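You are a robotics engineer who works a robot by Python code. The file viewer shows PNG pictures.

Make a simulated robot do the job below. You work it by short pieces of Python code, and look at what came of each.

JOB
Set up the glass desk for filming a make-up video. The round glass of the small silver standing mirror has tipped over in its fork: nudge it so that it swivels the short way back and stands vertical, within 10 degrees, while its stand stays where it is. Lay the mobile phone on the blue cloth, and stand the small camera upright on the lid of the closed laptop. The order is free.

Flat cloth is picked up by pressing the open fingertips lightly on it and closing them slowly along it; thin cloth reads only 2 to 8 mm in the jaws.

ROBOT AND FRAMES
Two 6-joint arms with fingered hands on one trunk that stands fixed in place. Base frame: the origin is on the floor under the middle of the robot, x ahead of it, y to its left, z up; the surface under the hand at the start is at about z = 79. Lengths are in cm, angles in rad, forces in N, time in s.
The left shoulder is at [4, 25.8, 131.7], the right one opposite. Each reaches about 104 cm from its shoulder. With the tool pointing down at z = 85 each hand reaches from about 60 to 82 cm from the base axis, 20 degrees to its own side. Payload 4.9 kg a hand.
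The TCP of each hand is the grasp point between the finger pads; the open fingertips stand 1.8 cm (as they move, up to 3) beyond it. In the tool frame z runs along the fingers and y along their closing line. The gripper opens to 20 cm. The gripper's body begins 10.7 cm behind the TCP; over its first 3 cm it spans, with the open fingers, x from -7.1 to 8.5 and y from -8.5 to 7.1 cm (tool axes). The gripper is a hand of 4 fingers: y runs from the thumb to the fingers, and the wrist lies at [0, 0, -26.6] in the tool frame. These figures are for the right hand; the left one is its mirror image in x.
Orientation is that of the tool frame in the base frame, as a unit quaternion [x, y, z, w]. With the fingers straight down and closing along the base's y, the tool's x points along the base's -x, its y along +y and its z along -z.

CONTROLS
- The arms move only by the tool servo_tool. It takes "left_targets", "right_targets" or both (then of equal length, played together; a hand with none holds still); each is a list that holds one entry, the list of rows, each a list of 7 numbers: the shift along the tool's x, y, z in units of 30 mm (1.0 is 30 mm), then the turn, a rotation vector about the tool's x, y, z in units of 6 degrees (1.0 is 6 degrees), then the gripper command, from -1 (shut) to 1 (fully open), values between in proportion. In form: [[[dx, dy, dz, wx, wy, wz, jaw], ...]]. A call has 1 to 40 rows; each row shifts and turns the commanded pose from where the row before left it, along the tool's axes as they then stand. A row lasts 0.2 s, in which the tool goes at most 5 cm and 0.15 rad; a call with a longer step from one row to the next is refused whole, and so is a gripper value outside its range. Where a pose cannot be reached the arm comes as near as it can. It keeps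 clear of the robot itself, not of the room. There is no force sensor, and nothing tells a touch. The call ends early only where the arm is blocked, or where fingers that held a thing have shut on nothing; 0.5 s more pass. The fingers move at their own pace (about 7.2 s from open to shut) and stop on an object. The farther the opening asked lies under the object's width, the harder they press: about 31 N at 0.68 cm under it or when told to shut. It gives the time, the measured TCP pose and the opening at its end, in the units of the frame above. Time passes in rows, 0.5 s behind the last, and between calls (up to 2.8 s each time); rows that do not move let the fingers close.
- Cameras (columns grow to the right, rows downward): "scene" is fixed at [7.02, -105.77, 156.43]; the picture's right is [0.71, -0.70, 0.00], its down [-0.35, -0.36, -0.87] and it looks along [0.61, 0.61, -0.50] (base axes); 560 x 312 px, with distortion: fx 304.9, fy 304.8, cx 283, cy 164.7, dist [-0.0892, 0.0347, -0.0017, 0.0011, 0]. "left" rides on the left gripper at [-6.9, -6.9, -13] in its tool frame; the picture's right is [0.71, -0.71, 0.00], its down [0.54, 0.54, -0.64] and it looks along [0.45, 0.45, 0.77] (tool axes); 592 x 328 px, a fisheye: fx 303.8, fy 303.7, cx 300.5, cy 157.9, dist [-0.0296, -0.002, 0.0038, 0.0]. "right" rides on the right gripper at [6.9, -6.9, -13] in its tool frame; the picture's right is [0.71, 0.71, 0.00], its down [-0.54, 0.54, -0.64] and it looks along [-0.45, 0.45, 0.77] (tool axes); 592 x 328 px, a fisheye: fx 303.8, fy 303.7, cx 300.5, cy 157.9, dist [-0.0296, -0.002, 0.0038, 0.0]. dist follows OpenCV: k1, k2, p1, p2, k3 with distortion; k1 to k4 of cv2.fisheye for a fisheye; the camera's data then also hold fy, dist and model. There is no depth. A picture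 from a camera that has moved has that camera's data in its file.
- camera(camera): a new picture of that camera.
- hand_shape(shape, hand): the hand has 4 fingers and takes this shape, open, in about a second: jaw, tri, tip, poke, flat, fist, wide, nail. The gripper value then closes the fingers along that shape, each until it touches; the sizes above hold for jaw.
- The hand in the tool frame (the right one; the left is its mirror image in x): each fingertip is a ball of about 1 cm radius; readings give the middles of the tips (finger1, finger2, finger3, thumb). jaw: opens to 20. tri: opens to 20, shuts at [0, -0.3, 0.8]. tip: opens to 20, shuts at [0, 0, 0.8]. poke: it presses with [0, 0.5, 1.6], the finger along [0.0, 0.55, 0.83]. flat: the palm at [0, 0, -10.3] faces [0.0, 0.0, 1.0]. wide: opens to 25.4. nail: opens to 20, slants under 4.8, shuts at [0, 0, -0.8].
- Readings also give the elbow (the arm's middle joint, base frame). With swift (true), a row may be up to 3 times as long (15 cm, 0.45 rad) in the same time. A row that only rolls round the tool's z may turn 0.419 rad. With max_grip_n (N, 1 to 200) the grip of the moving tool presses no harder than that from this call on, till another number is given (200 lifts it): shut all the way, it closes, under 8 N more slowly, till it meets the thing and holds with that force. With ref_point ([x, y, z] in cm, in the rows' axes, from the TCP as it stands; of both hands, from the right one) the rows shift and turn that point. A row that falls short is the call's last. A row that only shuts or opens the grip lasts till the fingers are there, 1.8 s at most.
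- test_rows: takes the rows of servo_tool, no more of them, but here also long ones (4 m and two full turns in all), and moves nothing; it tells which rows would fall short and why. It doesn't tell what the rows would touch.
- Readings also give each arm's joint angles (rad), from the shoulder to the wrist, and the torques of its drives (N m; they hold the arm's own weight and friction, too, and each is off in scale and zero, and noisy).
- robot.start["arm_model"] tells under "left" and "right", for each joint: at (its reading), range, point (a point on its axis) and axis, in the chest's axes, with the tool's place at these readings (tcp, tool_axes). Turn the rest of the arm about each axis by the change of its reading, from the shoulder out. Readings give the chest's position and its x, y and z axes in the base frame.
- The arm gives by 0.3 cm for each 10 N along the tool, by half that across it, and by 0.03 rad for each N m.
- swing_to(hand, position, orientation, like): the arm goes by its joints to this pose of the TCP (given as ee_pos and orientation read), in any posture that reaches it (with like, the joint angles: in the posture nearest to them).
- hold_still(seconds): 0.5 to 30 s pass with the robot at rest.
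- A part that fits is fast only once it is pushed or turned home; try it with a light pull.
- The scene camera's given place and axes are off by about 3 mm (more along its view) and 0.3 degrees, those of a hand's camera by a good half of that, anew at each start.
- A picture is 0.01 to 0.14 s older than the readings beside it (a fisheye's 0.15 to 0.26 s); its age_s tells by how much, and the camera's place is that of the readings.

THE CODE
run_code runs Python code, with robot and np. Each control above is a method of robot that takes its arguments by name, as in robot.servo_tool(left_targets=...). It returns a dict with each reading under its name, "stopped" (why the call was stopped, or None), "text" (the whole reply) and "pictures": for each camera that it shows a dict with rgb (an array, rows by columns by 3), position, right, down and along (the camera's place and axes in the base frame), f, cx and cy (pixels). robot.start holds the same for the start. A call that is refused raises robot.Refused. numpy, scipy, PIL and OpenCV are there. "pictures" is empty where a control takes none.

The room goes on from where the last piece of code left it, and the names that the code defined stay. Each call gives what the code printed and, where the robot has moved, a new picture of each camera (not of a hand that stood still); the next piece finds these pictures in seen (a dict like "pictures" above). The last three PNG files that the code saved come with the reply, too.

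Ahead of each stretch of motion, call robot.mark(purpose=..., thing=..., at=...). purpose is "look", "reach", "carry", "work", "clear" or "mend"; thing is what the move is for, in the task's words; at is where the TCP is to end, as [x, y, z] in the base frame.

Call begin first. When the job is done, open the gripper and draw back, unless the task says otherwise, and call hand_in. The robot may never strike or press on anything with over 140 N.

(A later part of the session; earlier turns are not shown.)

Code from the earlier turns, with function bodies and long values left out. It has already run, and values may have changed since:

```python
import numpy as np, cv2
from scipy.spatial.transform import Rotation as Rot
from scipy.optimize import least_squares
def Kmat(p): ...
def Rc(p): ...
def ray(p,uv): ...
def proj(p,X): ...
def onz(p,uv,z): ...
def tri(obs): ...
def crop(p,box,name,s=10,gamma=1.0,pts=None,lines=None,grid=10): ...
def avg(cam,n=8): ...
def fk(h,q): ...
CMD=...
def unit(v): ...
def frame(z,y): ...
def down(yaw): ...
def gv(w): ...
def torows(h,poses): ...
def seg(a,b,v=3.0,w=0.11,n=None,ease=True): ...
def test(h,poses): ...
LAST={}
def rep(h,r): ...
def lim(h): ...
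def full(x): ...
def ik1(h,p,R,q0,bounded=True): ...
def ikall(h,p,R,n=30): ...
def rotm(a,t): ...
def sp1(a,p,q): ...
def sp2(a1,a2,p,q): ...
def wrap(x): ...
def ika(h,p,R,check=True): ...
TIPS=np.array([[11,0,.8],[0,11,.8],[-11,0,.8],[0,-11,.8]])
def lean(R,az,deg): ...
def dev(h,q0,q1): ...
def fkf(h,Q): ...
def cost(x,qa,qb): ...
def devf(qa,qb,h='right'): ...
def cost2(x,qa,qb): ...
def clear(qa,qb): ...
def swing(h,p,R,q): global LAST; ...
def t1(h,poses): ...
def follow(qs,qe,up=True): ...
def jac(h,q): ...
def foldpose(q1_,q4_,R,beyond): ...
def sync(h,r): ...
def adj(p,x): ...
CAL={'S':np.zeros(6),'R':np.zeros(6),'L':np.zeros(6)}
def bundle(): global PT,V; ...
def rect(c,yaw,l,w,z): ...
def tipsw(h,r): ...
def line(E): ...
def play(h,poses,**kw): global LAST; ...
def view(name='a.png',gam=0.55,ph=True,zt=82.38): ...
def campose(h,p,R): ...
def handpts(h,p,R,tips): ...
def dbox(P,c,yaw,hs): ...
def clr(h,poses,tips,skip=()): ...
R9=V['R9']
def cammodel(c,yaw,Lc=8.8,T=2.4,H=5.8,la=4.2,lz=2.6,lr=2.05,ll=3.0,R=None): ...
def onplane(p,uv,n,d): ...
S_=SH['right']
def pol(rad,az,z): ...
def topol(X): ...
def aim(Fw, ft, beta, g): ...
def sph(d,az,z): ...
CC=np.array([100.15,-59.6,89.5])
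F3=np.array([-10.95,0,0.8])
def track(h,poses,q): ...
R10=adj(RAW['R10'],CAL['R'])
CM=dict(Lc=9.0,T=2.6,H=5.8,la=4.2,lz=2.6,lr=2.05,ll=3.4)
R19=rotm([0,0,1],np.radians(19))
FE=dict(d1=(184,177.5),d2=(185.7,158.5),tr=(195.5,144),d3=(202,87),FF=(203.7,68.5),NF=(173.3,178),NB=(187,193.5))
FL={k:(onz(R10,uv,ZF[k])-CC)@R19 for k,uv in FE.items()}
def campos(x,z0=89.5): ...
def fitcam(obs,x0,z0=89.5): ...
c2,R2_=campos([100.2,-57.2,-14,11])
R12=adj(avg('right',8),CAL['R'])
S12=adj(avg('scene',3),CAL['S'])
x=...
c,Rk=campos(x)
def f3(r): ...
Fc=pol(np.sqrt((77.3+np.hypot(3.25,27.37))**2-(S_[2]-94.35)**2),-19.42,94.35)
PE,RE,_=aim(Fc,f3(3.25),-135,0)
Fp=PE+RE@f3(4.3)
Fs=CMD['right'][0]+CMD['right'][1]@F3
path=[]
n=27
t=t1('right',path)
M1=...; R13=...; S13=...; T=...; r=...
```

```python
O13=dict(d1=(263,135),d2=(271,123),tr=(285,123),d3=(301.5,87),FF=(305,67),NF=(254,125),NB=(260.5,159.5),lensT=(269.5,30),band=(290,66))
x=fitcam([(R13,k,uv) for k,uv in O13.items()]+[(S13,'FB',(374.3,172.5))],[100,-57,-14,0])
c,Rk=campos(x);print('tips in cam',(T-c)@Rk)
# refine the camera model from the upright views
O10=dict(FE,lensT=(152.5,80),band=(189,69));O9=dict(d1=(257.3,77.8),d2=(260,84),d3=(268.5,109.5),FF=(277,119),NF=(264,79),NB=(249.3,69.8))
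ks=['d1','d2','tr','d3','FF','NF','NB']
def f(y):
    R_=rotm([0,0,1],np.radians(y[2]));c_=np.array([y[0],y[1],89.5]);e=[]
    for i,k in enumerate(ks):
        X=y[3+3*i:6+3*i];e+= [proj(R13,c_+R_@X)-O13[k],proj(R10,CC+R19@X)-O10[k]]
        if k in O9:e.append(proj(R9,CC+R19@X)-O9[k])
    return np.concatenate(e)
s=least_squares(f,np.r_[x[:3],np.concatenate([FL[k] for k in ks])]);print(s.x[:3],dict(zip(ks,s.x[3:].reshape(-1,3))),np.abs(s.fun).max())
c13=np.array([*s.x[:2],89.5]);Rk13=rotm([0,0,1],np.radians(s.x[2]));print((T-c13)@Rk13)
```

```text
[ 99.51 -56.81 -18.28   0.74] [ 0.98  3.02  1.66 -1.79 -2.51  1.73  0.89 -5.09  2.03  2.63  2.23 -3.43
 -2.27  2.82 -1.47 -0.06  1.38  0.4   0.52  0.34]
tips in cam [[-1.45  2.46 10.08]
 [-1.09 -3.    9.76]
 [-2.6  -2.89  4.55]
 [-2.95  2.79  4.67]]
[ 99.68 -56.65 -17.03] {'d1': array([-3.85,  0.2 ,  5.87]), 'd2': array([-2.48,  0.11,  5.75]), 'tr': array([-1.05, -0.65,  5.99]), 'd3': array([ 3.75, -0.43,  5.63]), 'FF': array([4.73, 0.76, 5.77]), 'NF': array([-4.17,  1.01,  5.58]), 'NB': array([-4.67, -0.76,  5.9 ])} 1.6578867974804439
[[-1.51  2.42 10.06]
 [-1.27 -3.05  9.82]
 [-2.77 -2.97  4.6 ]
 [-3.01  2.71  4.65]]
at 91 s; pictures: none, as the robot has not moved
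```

```python
Fc=pol(np.sqrt((77.31+np.hypot(3.25,27.37))**2-(S_[2]-93.92)**2),-19.38,93.92)
PE,RE,_=aim(Fc,f3(3.25),-135,0)
robot.mark(purpose='reach',thing='small camera',at=[float(v) for v in PE])
r=play('right',[(PE,RE,CMD['right'][2]),(PE,RE,-1),(PE,RE,-1),(PE,RE,-1)],max_grip_n=12)
T=tipsw('right',r);print((T-c13)@Rk13)
R14=adj(avg('right',5),CAL['R']);M1=cammodel(c13,0,R=Rk13,**CM)
crop(R14,(160,20,400,220),'a.png',6,0.6,pts=T,lines=M1)
```

```text
t 94.7 right [96.77, -56.06, 96.47] err [0.01 0.03 0.06] rot err [ 0.08 -0.39  0.  ] w 3.14
 tips [[0.64, -0.34, 0.77], [-0.33, 0.89, 0.68], [-1.96, 0.19, 0.69], [0.02, -3.57, 0.78]]
 q [1.03, 0.318, 0.0, 0.279, 1.145, -0.086, -0.134] tau [35.85, 6.56, -0.34, 14.56, 0.1, 1.16, 0.21] elbow [36.26, -37.54, 116.2]
[[-2.19  0.44  6.98]
 [-2.16 -1.12  7.14]
 [-2.58 -1.75  5.53]
 [-3.    2.33  4.42]]
right noise 8.033349550519324
at 95 s; pictures: scene, right, a.png
```

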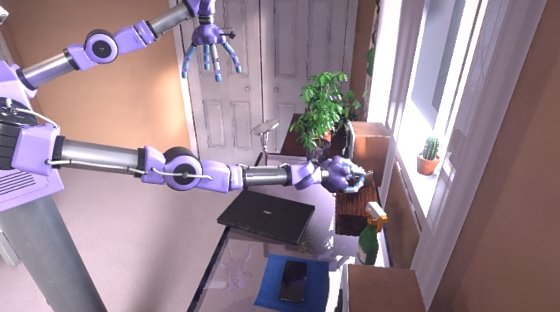

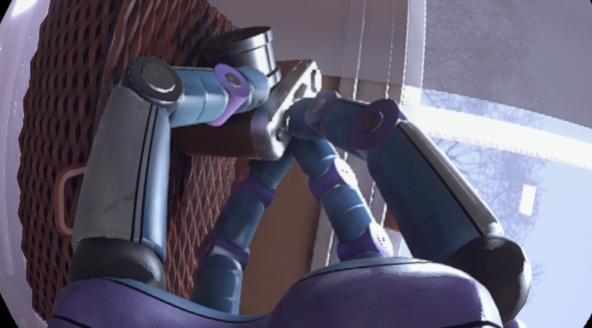

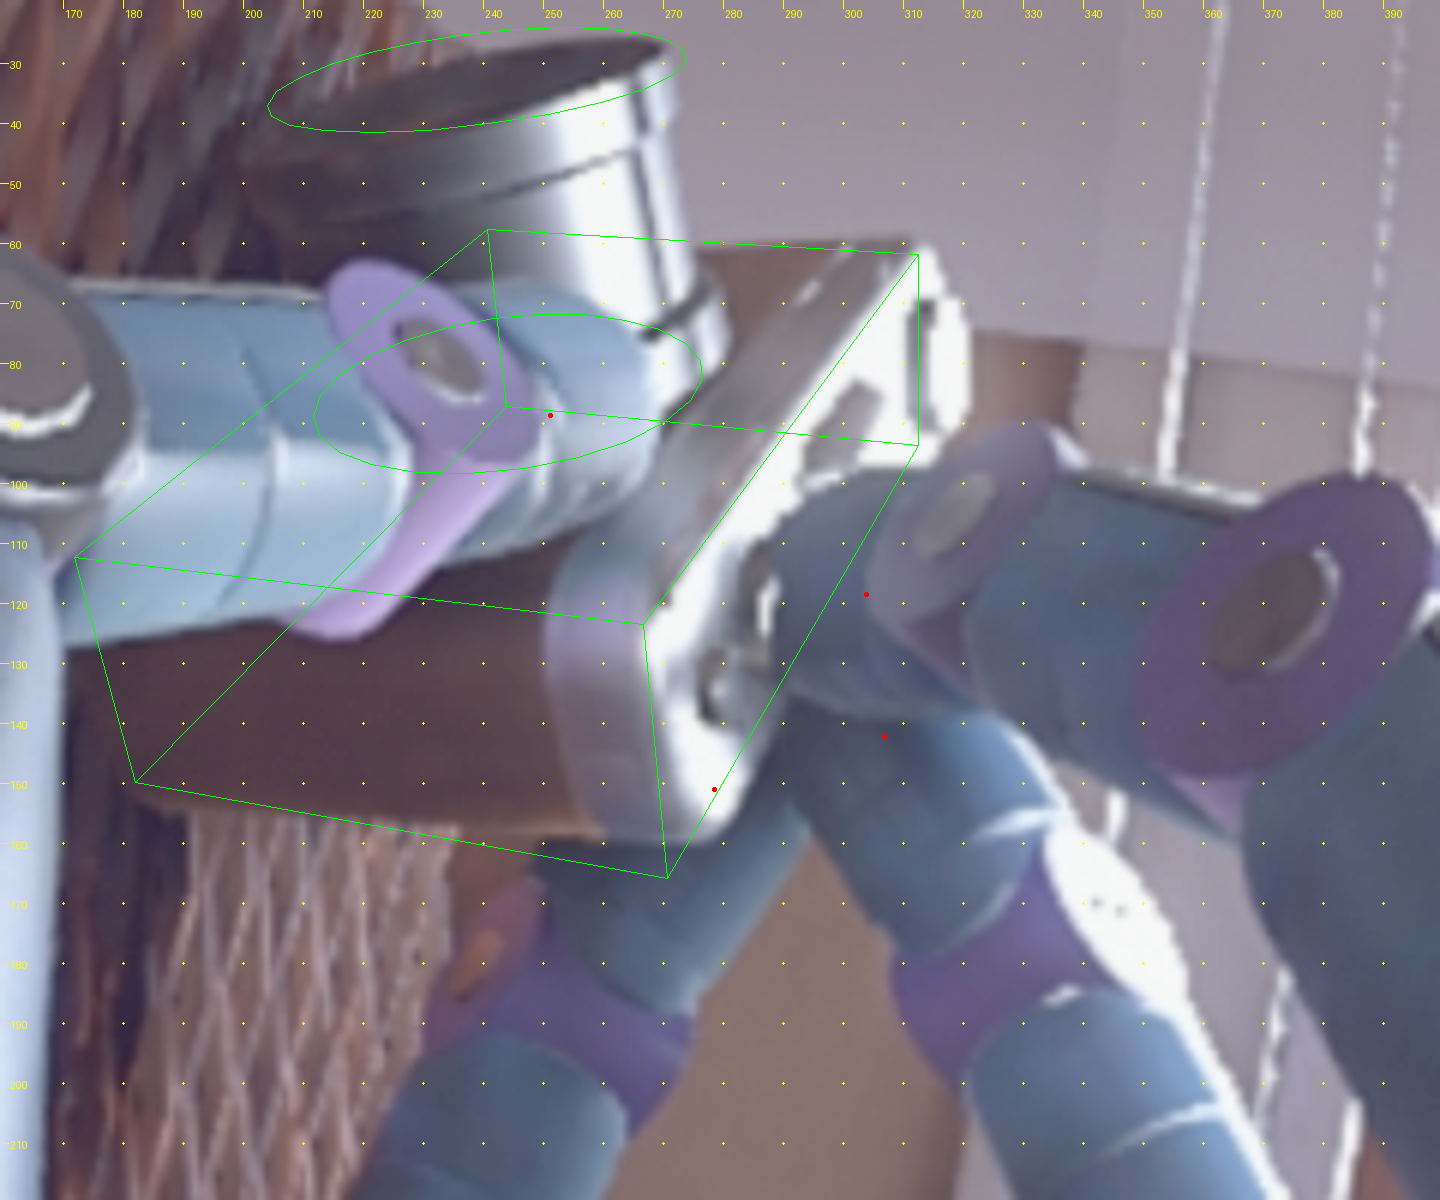

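```python
dv=unit([-1,0.1,0])
path=[(PE+dv*s+[0,0,min(0.15,s*.2)],RE,-1) for s in (0.08,0.25,0.5,0.85,1.3,1.8,2.3,2.75,3.0)]
print(track('right',path,np.array(LAST['right_joint angles']))[::2]);t=t1('right',path);print(t)
robot.mark(purpose='carry',thing='small camera',at=[float(v) for v in PE+[-10,-1.5,0]])
r=play('right',path)
T=tipsw('right',r)
R15=adj(avg('right',5),CAL['R']);M1=cammodel(c13+3*dv+[0,0,.15],0,R=Rk13,**CM)
crop(R15,(160,20,400,220),'a.png',6,0.6,pts=T,lines=M1)
```

```text
[[ 1.02  0.32  0.    0.29  1.01 -0.09 -0.  ]
 [ 0.96  0.32  0.    0.41  0.63 -0.14  0.43]
 [ 0.89  0.33  0.    0.54  0.45 -0.19  0.66]
 [ 0.82  0.34  0.    0.65  0.38 -0.25  0.79]
 [ 0.78  0.35  0.    0.71  0.35 -0.27  0.84]]
every row is in reach
t 97.0 right [93.75, -55.75, 96.58] err [-0.02  0.04  0.02] rot err [ 0.08 -0.39  0.  ] w 3.28
 tips [[0.52, -0.44, 0.68], [-0.37, 0.81, 0.62], [-1.97, 0.14, 0.74], [0.02, -3.57, 0.78]]
 q [0.78, 0.346, 0.0, 0.709, 0.351, -0.265, 0.84] tau [33.11, 8.21, -0.28, 15.14, 0.17, 1.94, 0.22] elbow [31.04, -38.34, 108.96]
right noise 5.068149610357536
at 97 s; pictures: scene, right, a.png
```

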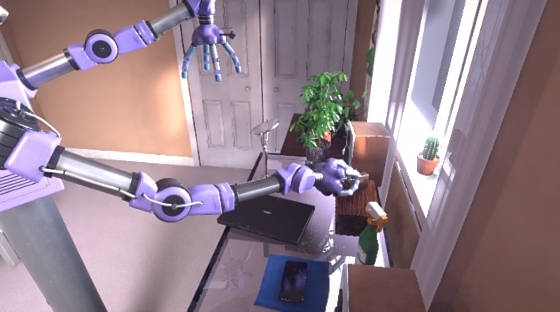

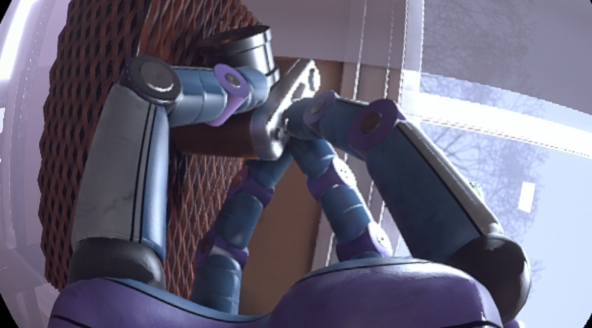

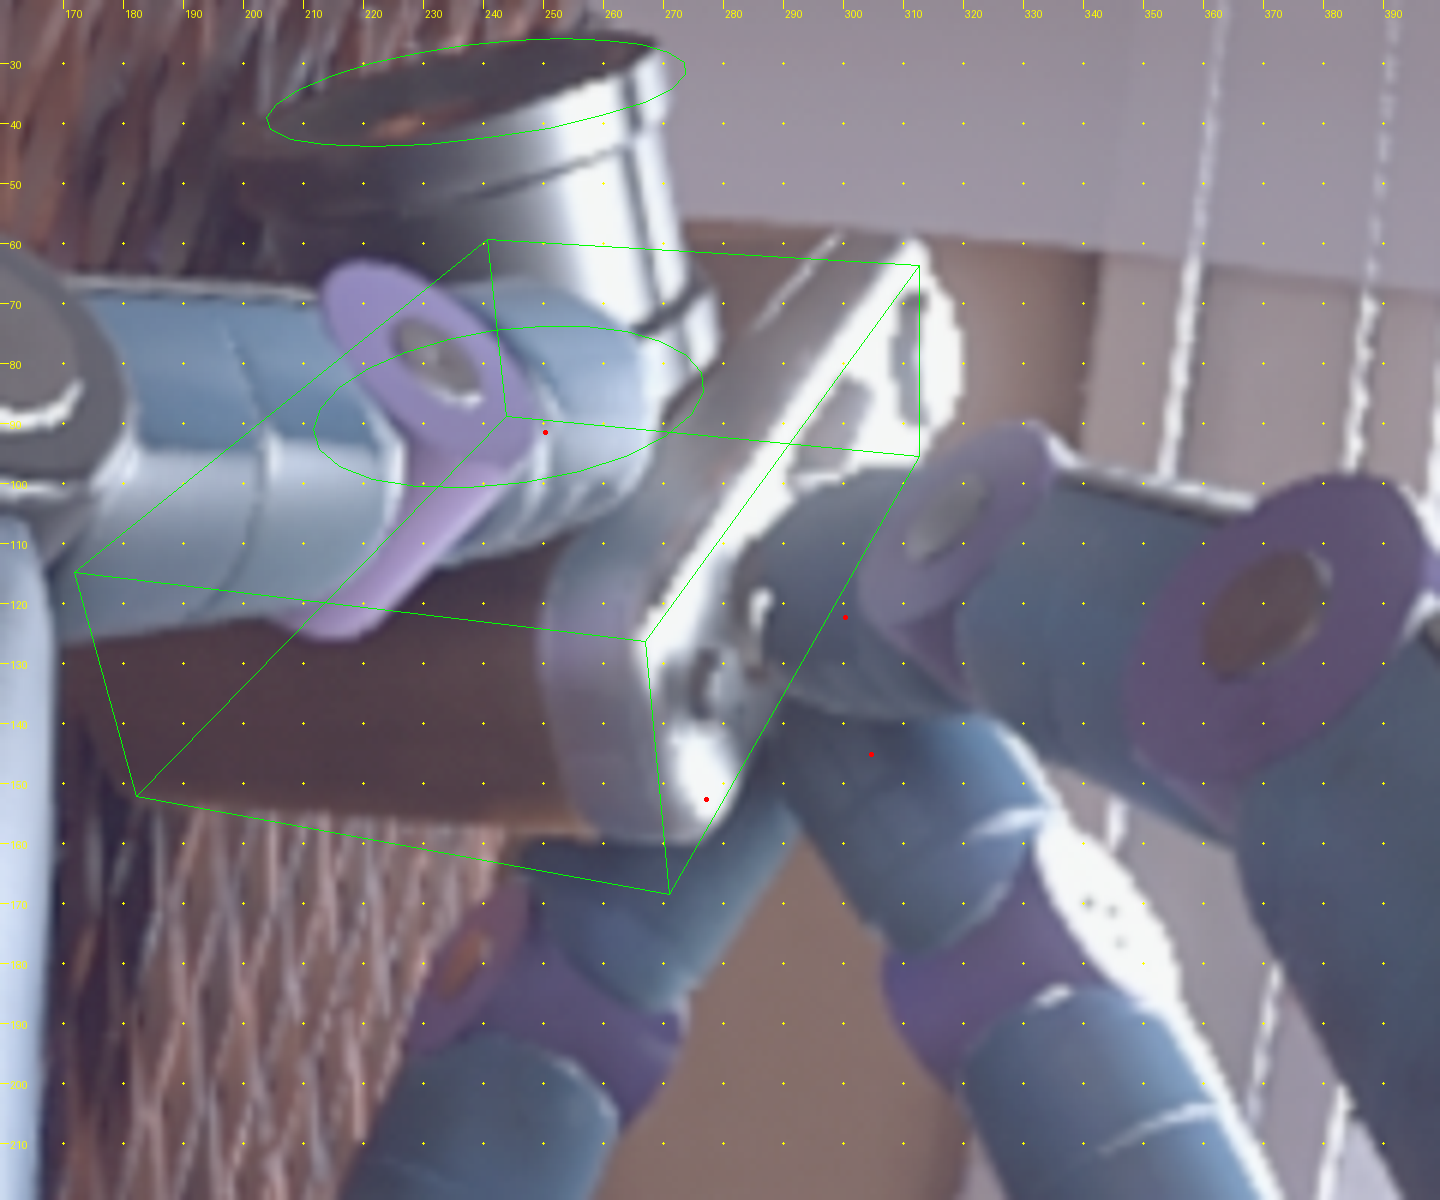

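```python
p0=CMD['right'][0].copy();p1=p0+np.array([-3.9,-0.55,-0.1])
path=seg((p0,RE,-1),(p1,RE,-1),n=9)
r=play('right',path)
robot.mark(purpose='reach',thing='small camera',at=[float(v) for v in p1+[3,0.7,-1]])
r=play('right',[(p1,RE,gv(7.5)),(p1,RE,gv(7.5))])
T=tipsw('right',r)
R16=adj(avg('right',6),CAL['R']);S16=adj(avg('scene',3),CAL['S']);c16=c13+(p1-PE)*[1,1,0];M1=cammodel(c16,0,R=Rk13,**CM);print(c16)
crop(R16,(160,20,340,200),'a.png',7,0.6,pts=T,lines=M1);crop(S16,(325,155,390,215),'b.png',14,0.7,lines=M1,pts=T,grid=5)
```

```text
t 99.3 right [89.95, -56.22, 96.45] err [ 0.08  0.12 -0.01] rot err [ 0.26 -0.49  0.01] w 3.22
 tips [[0.58, -0.42, 0.66], [-0.37, 0.7, 0.62], [-2.12, 0.1, 0.77], [-0.01, -3.48, 0.62]]
 q [0.616, 0.394, 0.0, 0.951, 0.33, -0.361, 0.993] tau [27.02, 10.55, -0.39, 12.39, -0.28, 1.06, 0.14] elbow [26.56, -40.21, 105.63]
t 101.1 right [90.1, -56.25, 96.39] err [ 0.23  0.09 -0.07] rot err [ 0.14 -0.42 -0.08] w 7.67
 tips [[4.71, 0.01, 0.79], [-0.02, 4.74, 0.78], [-4.86, 0.0, 0.8], [0.03, -4.75, 0.8]]
 q [0.616, 0.394, 0.0, 0.951, 0.33, -0.361, 0.991] tau [28.94, 10.26, -0.38, 14.19, -0.05, 1.61, 0.25] elbow [26.56, -40.21, 105.63]
right noise 2.624207358440487
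scene noise 0.5315453768106161
[ 92.8  -56.91  89.5 ]
at 101 s; pictures: scene, right, a.png, b.png
```

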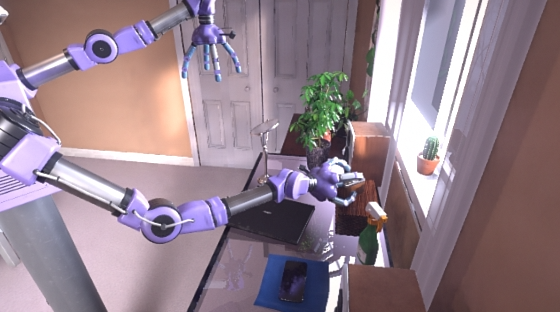

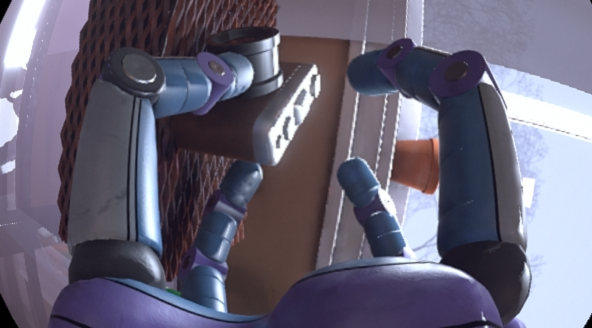

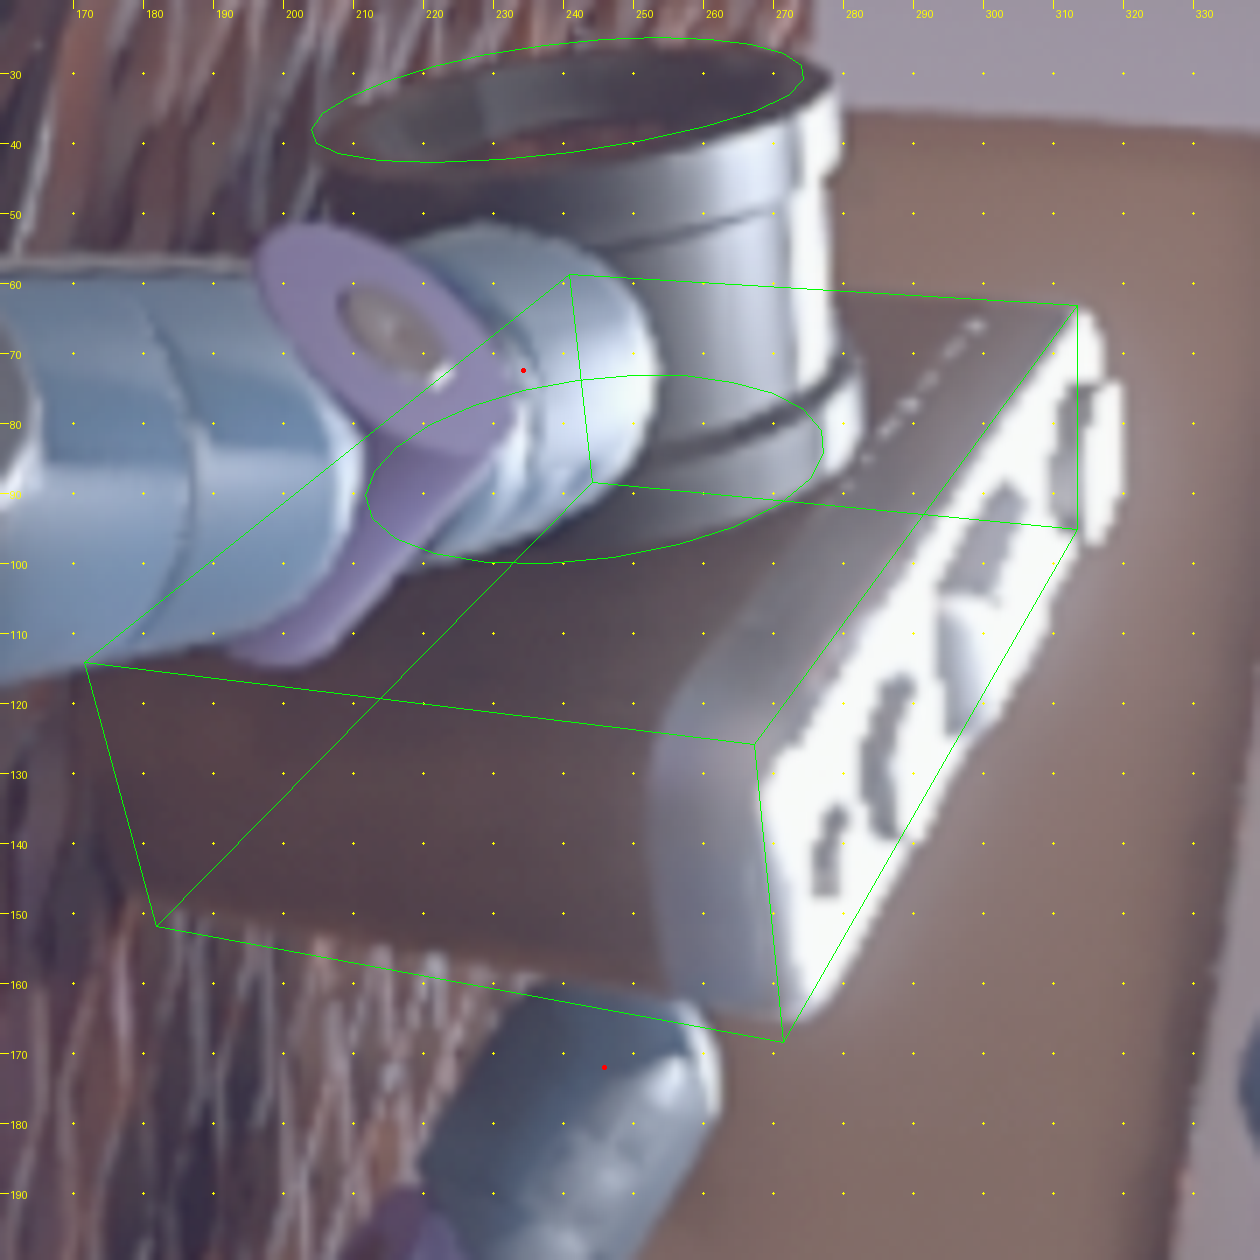

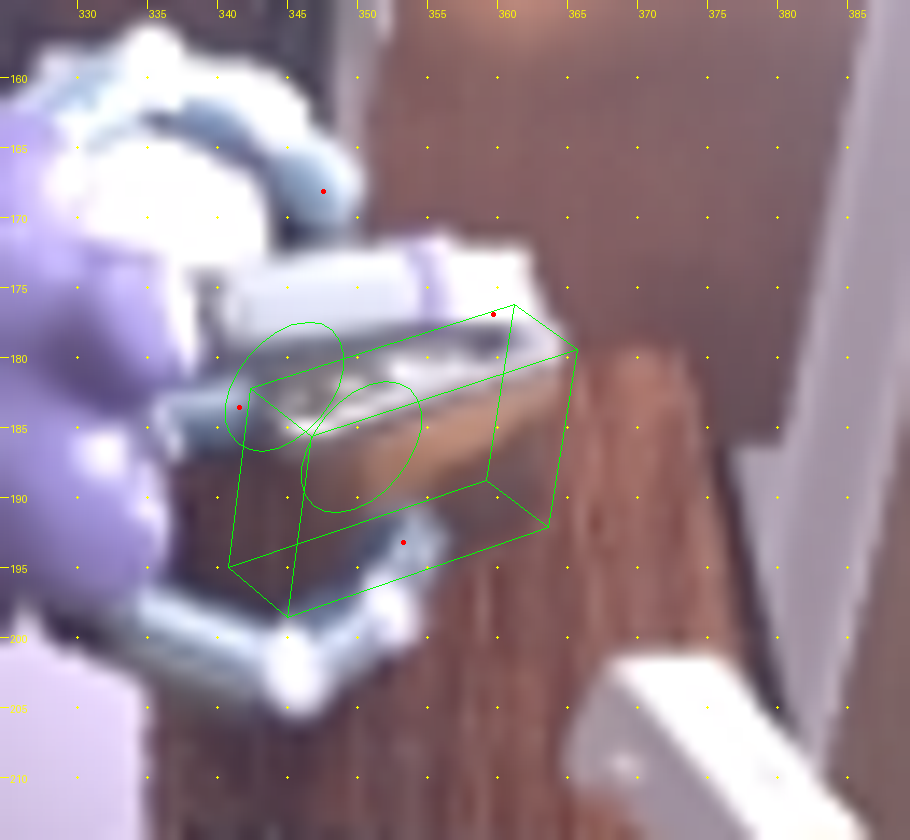

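```python
c16=np.array([92.9,-56.95,89.5]);pt_=np.radians(18)
zt_=np.array([np.cos(pt_),0,-np.sin(pt_)]);up_=np.array([np.sin(pt_),0,np.cos(pt_)]);lf_=np.array([0,1.,0])
RGl=np.stack([unit(up_+lf_),unit(up_-lf_),zt_],1);print(np.linalg.det(RGl))
PGl=np.array([1.15,1.72,5.95])-0.8*zt_
PGc=c16+Rk13@PGl;RGc=Rk13@RGl;g=gv(11.2)
cur=(CMD['right'][0]-c16)@Rk13;print(cur,PGl)
n=16;rv=Rot.from_matrix(RE.T@RGc).as_rotvec();sm=lambda s:(lambda a:a*a*(3-2*a))(np.clip(s,0,1))
path=[(c16+Rk13@(cur+(PGl-cur)*[sm((i-6)/10),sm(i/9),sm((i-6)/10)]),RE@Rot.from_rotvec(rv*sm(i/12)).as_matrix(),g) for i in range(1,n+1)]
t=t1('right',path);print(t,track('right',path,np.array(LAST['right_joint angles']))[::3])
if t.startswith('every'):
    robot.mark(purpose='reach',thing='small camera',at=[float(v) for v in PGc])
    r=play('right',path)
    T=tipsw('right',r);print((T-c16)@Rk13)
    R17=adj(avg('right',6),CAL['R']);M1=cammodel(c16,0,R=Rk13,**CM)
    crop(R17,(140,20,360,240),'a.png',6,0.6,pts=T,lines=M1)
```

```text
0.9999999999999998
[-3.07 -0.3   6.96] [0.39 1.72 6.2 ]
every row is in reach [[ 0.61  0.39  0.    0.96  0.32 -0.38  1.  ]
 [ 0.62  0.38  0.    0.97  0.26 -0.4   1.06]
 [ 0.63  0.36  0.    0.97  0.18 -0.42  1.13]
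 [ 0.68  0.34  0.    0.89  0.13 -0.41  1.13]
 [ 0.75  0.33  0.    0.78  0.12 -0.35  1.09]
 [ 0.79  0.32  0.    0.71  0.12 -0.31  1.06]]
t 104.7 right [93.68, -55.32, 95.76] err [-0.1   0.1   0.06] rot err [ 0.18 -0.29  0.29] w 11.19
 tips [[6.47, 0.01, 0.81], [-0.04, 6.52, 0.83], [-6.53, -0.03, 0.78], [0.0, -6.54, 0.8]]
 q [0.782, 0.325, 0.0, 0.714, 0.131, -0.307, 1.051] tau [31.72, 7.7, -0.29, 14.6, 0.01, 1.48, 0.24] elbow [31.6, -37.79, 108.96]
[[ 2.42  6.35 10.4 ]
 [ 2.48 -2.86 10.35]
 [-0.38 -2.79  1.58]
 [-0.4   6.43  1.63]]
right noise 5.917015650519108
at 105 s; pictures: scene, right, a.png
```

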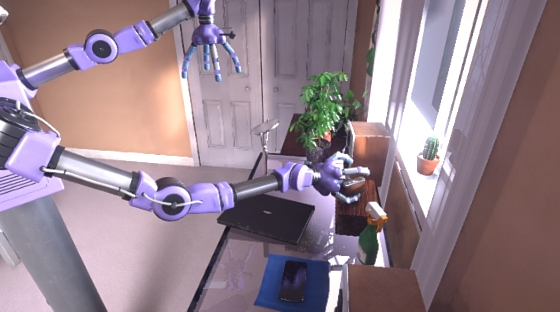

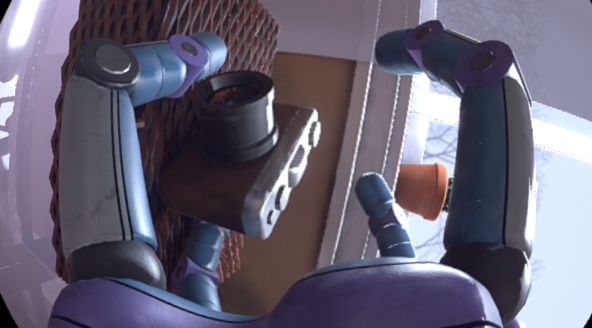

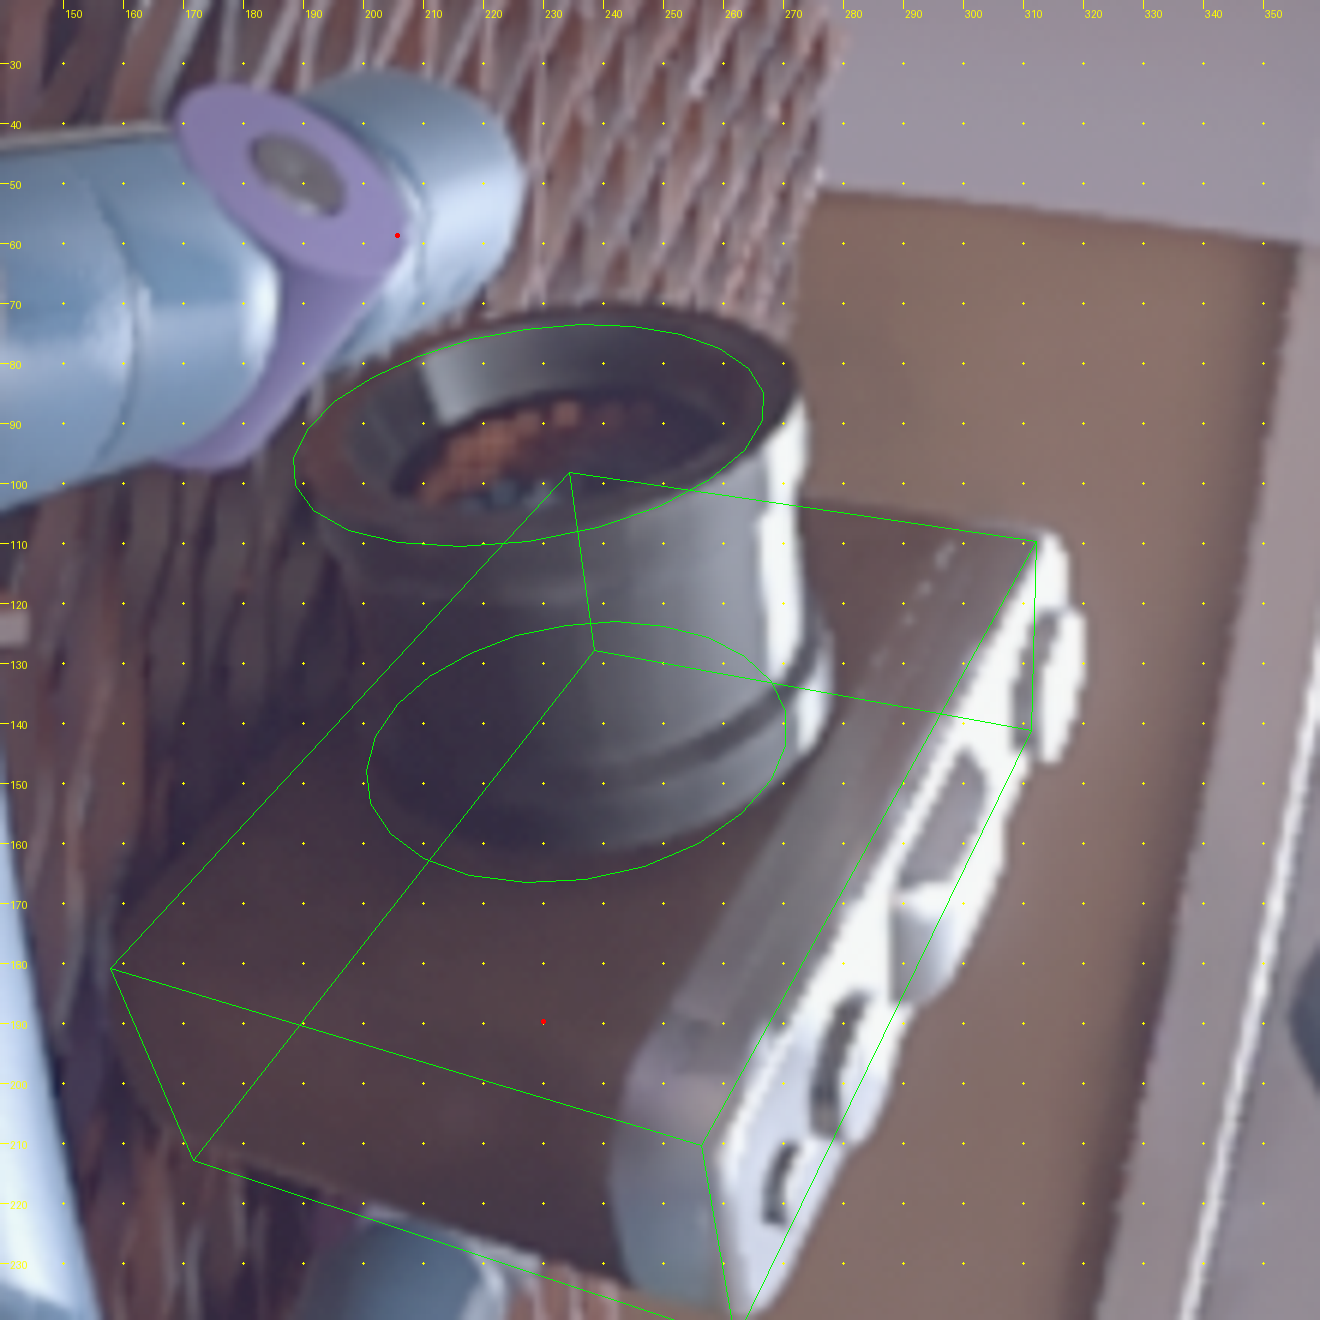

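```python
PGc=PGc+Rk13@[0.2,0,0]
r=play('right',[(PGc,RGc,g),(PGc,RGc,-1),(PGc,RGc,-1),(PGc,RGc,-1),(PGc,RGc,-1)],max_grip_n=20)
T=tipsw('right',r);print((T-c16)@Rk13)
R18=adj(avg('right',6),CAL['R'])
crop(R18,(140,20,360,240),'a.png',6,0.6,pts=T,lines=M1)
```

```text
t 109.8 right [93.95, -55.42, 95.7] err [-0.02  0.06  0.  ] rot err [-0.02 -0.1   0.25] w 5.7
 tips [[-0.38, -0.63, -0.02], [0.3, 0.55, 0.48], [-5.15, 0.39, 0.74], [0.0, -4.66, 0.59]]
 q [0.796, 0.323, 0.0, 0.691, 0.133, -0.3, 1.04] tau [31.36, 8.21, -0.28, 14.07, 0.07, 1.31, 0.27] elbow [31.82, -37.6, 109.16]
[[ 0.32  1.95  5.53]
 [ 1.2   1.6   6.62]
 [ 0.24 -2.15  2.77]
 [ 0.09  5.06  2.88]]
right noise 4.20078416508986
at 110 s; pictures: scene, right, a.png
```

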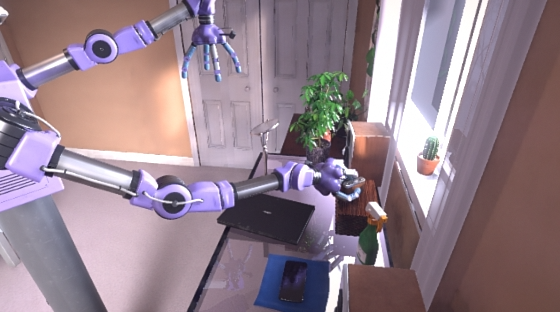

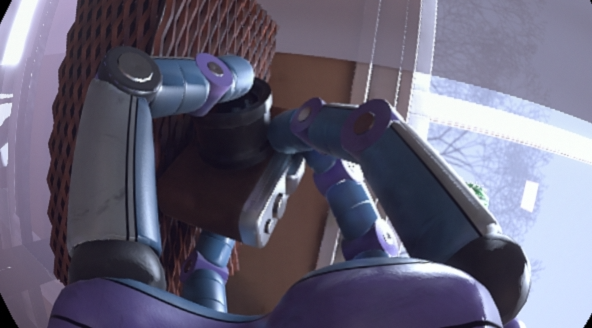

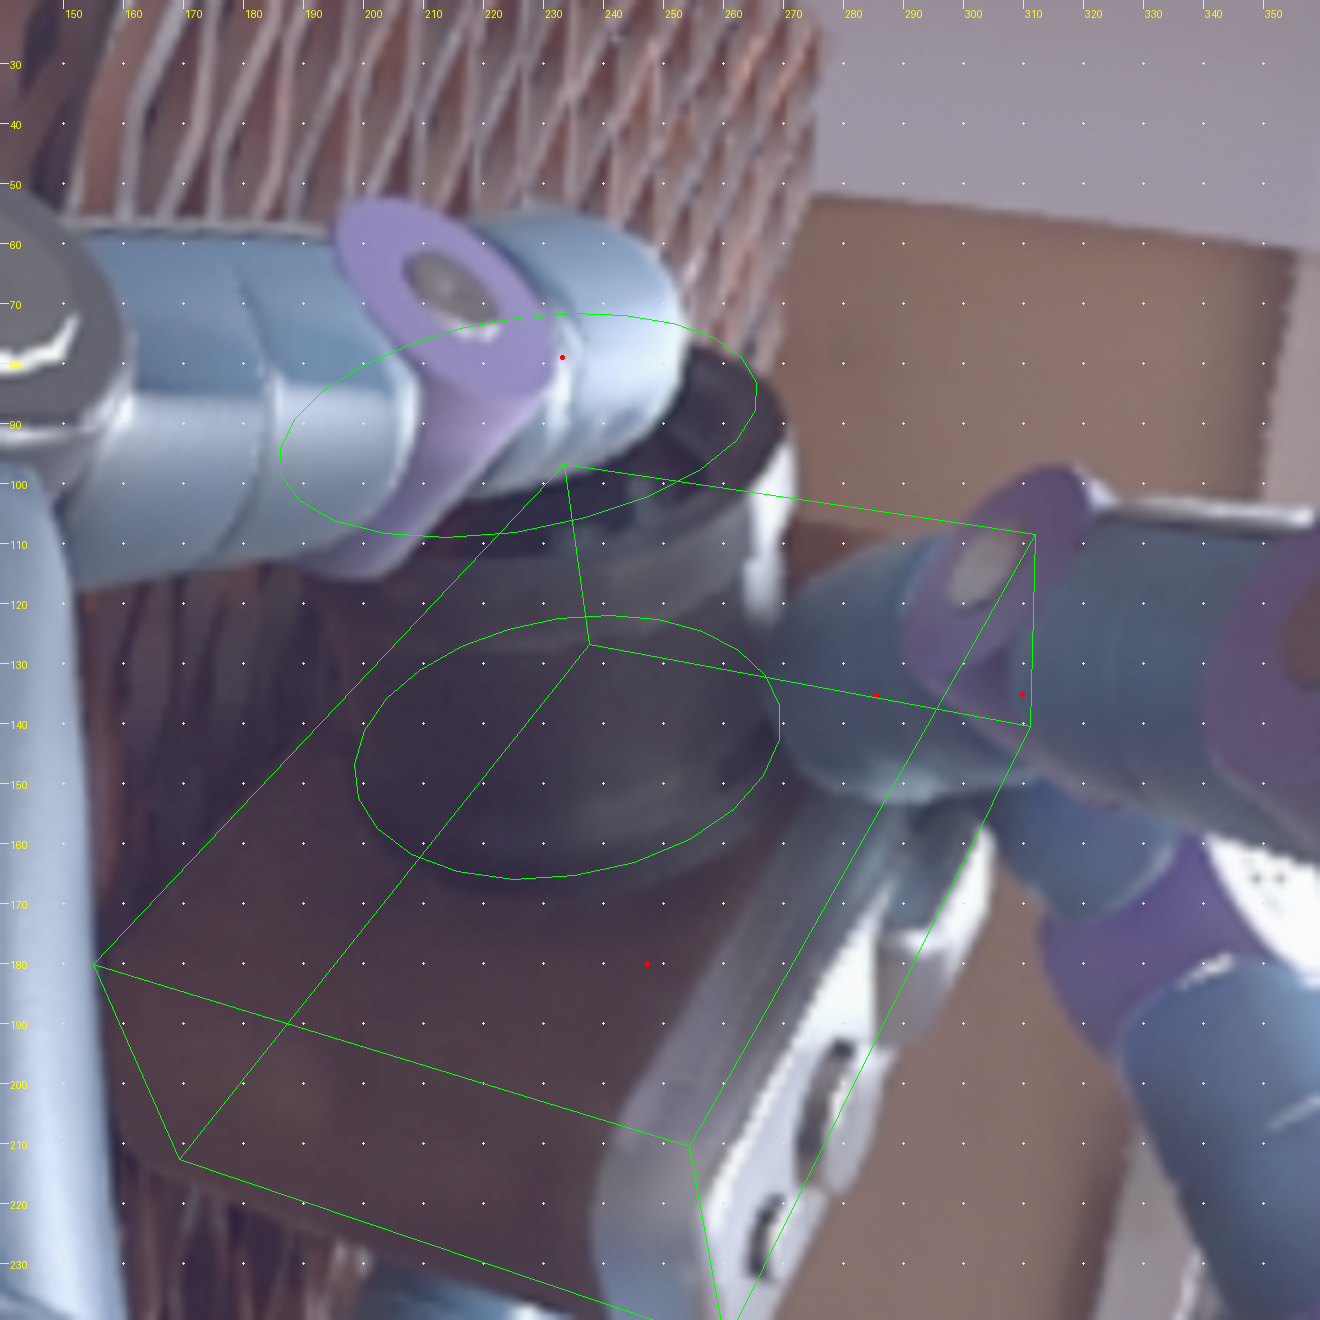

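```python
robot.mark(purpose='carry',thing='small camera',at=[71,-35.5,87.6])
r=play('right',[(PGc+[0,0,z],RGc,-1) for z in (0.15,0.45,0.85,1.25,1.6)])
T=tipsw('right',r)
R19_=adj(avg('right',6),CAL['R']);M1=cammodel(c16+[0,0,1.6],0,R=Rk13,**CM)
crop(R19_,(140,20,360,240),'a.png',6,0.6,pts=T,lines=M1)
def handfor(c,yaw):
    Rk=rotm([0,0,1],np.radians(yaw));return (np.array(c)+Rk@(PGl+[0.2,0,0]),Rk@RGl,-1)
CT=np.array([70.5,-37.5,81.4])
for yaw in(-17,-8):
    ps=[handfor([92,-56,92.5],-17),handfor([80,-46,92],(yaw-17)/2),handfor(CT+[0,0,3],yaw),handfor(CT,yaw)]
    q=track('right',ps,np.array(LAST['right_joint angles']));print(t1('right',ps),q,fk('right',q[-1])[2][[3,5]])
```

```text
t 111.2 right [94.03, -55.35, 97.48] err [0.06 0.13 0.18] rot err [ 0.23 -0.33  0.2 ] w 5.68
 tips [[-0.58, -0.76, -0.21], [0.22, 0.39, 0.42], [-5.23, 0.21, 0.69], [0.0, -4.66, 0.59]]
 q [0.789, 0.33, 0.0, 0.744, 0.155, -0.351, 1.051] tau [33.89, 8.67, -0.29, 15.65, -0.11, 2.0, 0.17] elbow [31.35, -37.74, 109.05]
right noise 6.173401250163758
every row is in reach [[ 0.73  0.33  0.    0.87  0.14 -0.44  1.13]
 [ 0.3   0.28  0.    1.55  0.01 -0.77  1.45]
 [ 0.01  0.08  0.    1.75 -0.29 -0.68  1.54]
 [ 0.01  0.08  0.    1.68 -0.38 -0.61  1.58]] [[  7.5  -28.72  94.54]
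 [ 47.4  -28.64  95.81]]
every row is in reach [[ 0.73  0.33  0.    0.87  0.14 -0.44  1.13]
 [ 0.29  0.33  0.    1.56  0.16 -0.72  1.33]
 [-0.02  0.2   0.    1.77  0.01 -0.6   1.3 ]
 [-0.02  0.19  0.    1.7  -0.05 -0.52  1.3 ]] [[  6.39 -32.7   94.98]
 [ 46.3  -32.36  95.81]]
at 111 s; pictures: scene, right, a.png
```

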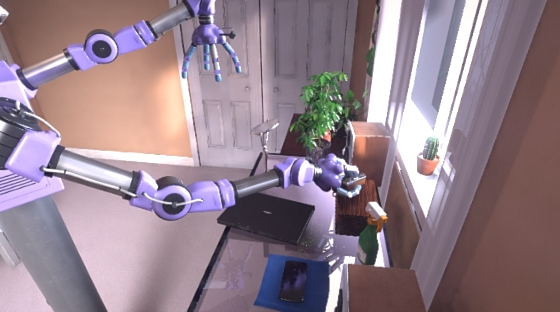

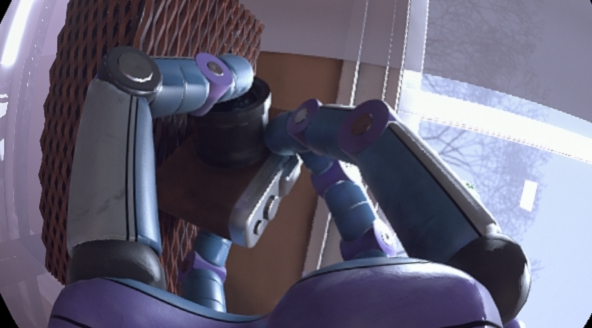

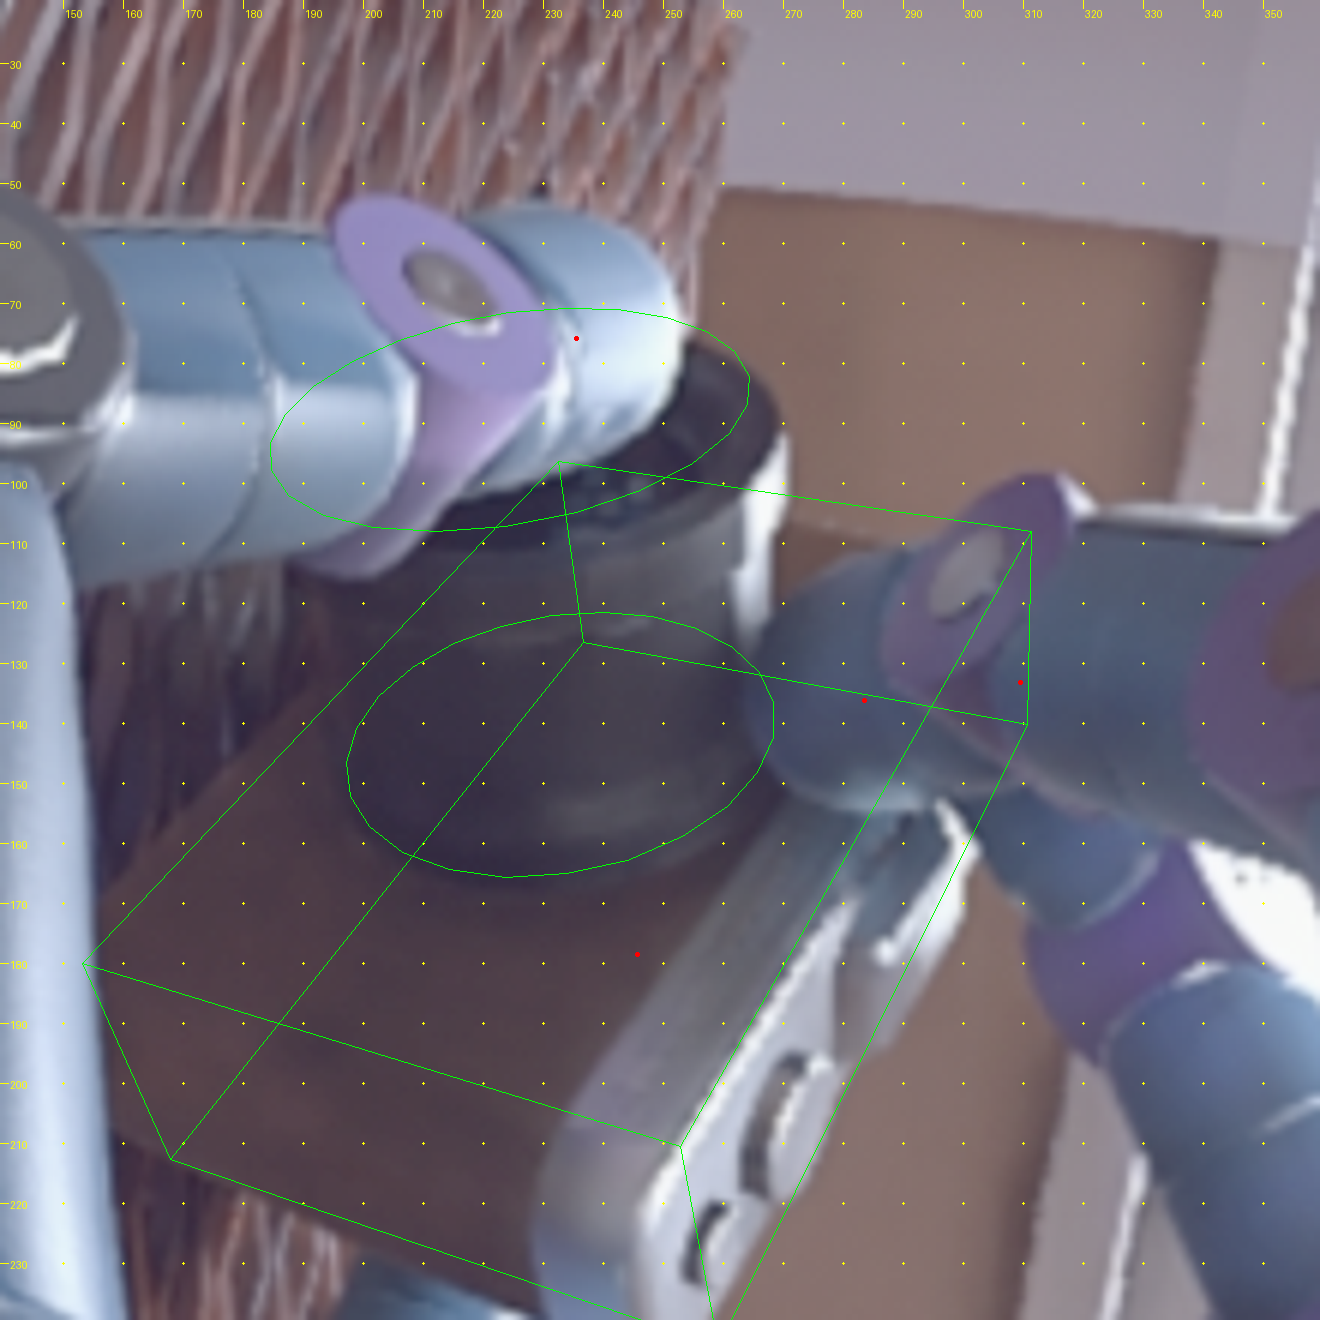

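```python
from scipy.interpolate import PchipInterpolator
LA=np.array([0.15,1.7,2.8])
def handfor(c,yaw,pit=0):
    Rk=rotm([0,0,1],np.radians(yaw));Rp=rotm([0,1,0],np.radians(pit));return (np.array(c)+Rk@(LA+Rp@(PGl+[0.2,0,0]-LA)),Rk@Rp@RGl,-1)
W=np.array([[*(c16+[0,0,1.6]),-17,0],[90,-54.5,92.4,-16,0.5],[82,-47.5,91.8,-13.5,2],[74,-40.5,86.5,-11,3.5],[*(CT+[0,0,1.3]),-10,4]])
d=np.r_[0,np.cumsum(np.linalg.norm(np.diff(W[:,:3],axis=0),axis=1))];sp=PchipInterpolator(d/d[-1],W)
n=24;path=[handfor(w[:3],w[3],w[4]) for w in sp([0.15*i/n+0.85*sm(i/n) for i in range(1,n+1)])]
t=t1('right',path);print(t,clr('right',path,TIPS*[.48,.48,1],skip=('cam',)))
if t.startswith('every'):
    robot.mark(purpose='carry',thing='small camera',at=[float(v) for v in handfor(CT,-10,4)[0]])
    r=play('right',path);T=tipsw('right',r)
    R20=adj(avg('right',8),CAL['R']);S20=adj(avg('scene',3),CAL['S']);M1=cammodel(CT+[0,0,1.3],-10,**CM)
    crop(R20,(140,40,360,260),'a.png',6,0.5,pts=T,lines=M1);crop(S20,(235,170,315,230),'b.png',14,0.6,lines=M1,pts=T,grid=5)
```

```text
every row is in reach {'box': 2.9, 'lap': 2.5, 'bottle': 12.0, 'spkN': 33.7, 'spkF': 14.7, 'mirror': 10.9, 'desk': 4.7, 'sill': 13.3, 'cactus': 14.8}
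t 116.2 right [71.63, -35.88, 88.93] err [0.02 0.07 0.07] rot err [ 0.34 -0.14  0.23] w 5.6
 tips [[-0.57, -0.79, -0.19], [0.22, 0.39, 0.42], [-5.25, 0.08, 0.85], [-0.01, -4.73, 0.69]]
 q [0.009, 0.178, 0.0, 1.744, 0.026, -0.689, 1.328] tau [17.56, 4.57, -0.24, 16.31, -0.51, 1.66, 0.16] elbow [7.87, -32.43, 95.28]
right noise 5.500587686591338
scene noise 0.5297560525856947
at 116 s; pictures: scene, right, a.png, b.png
```

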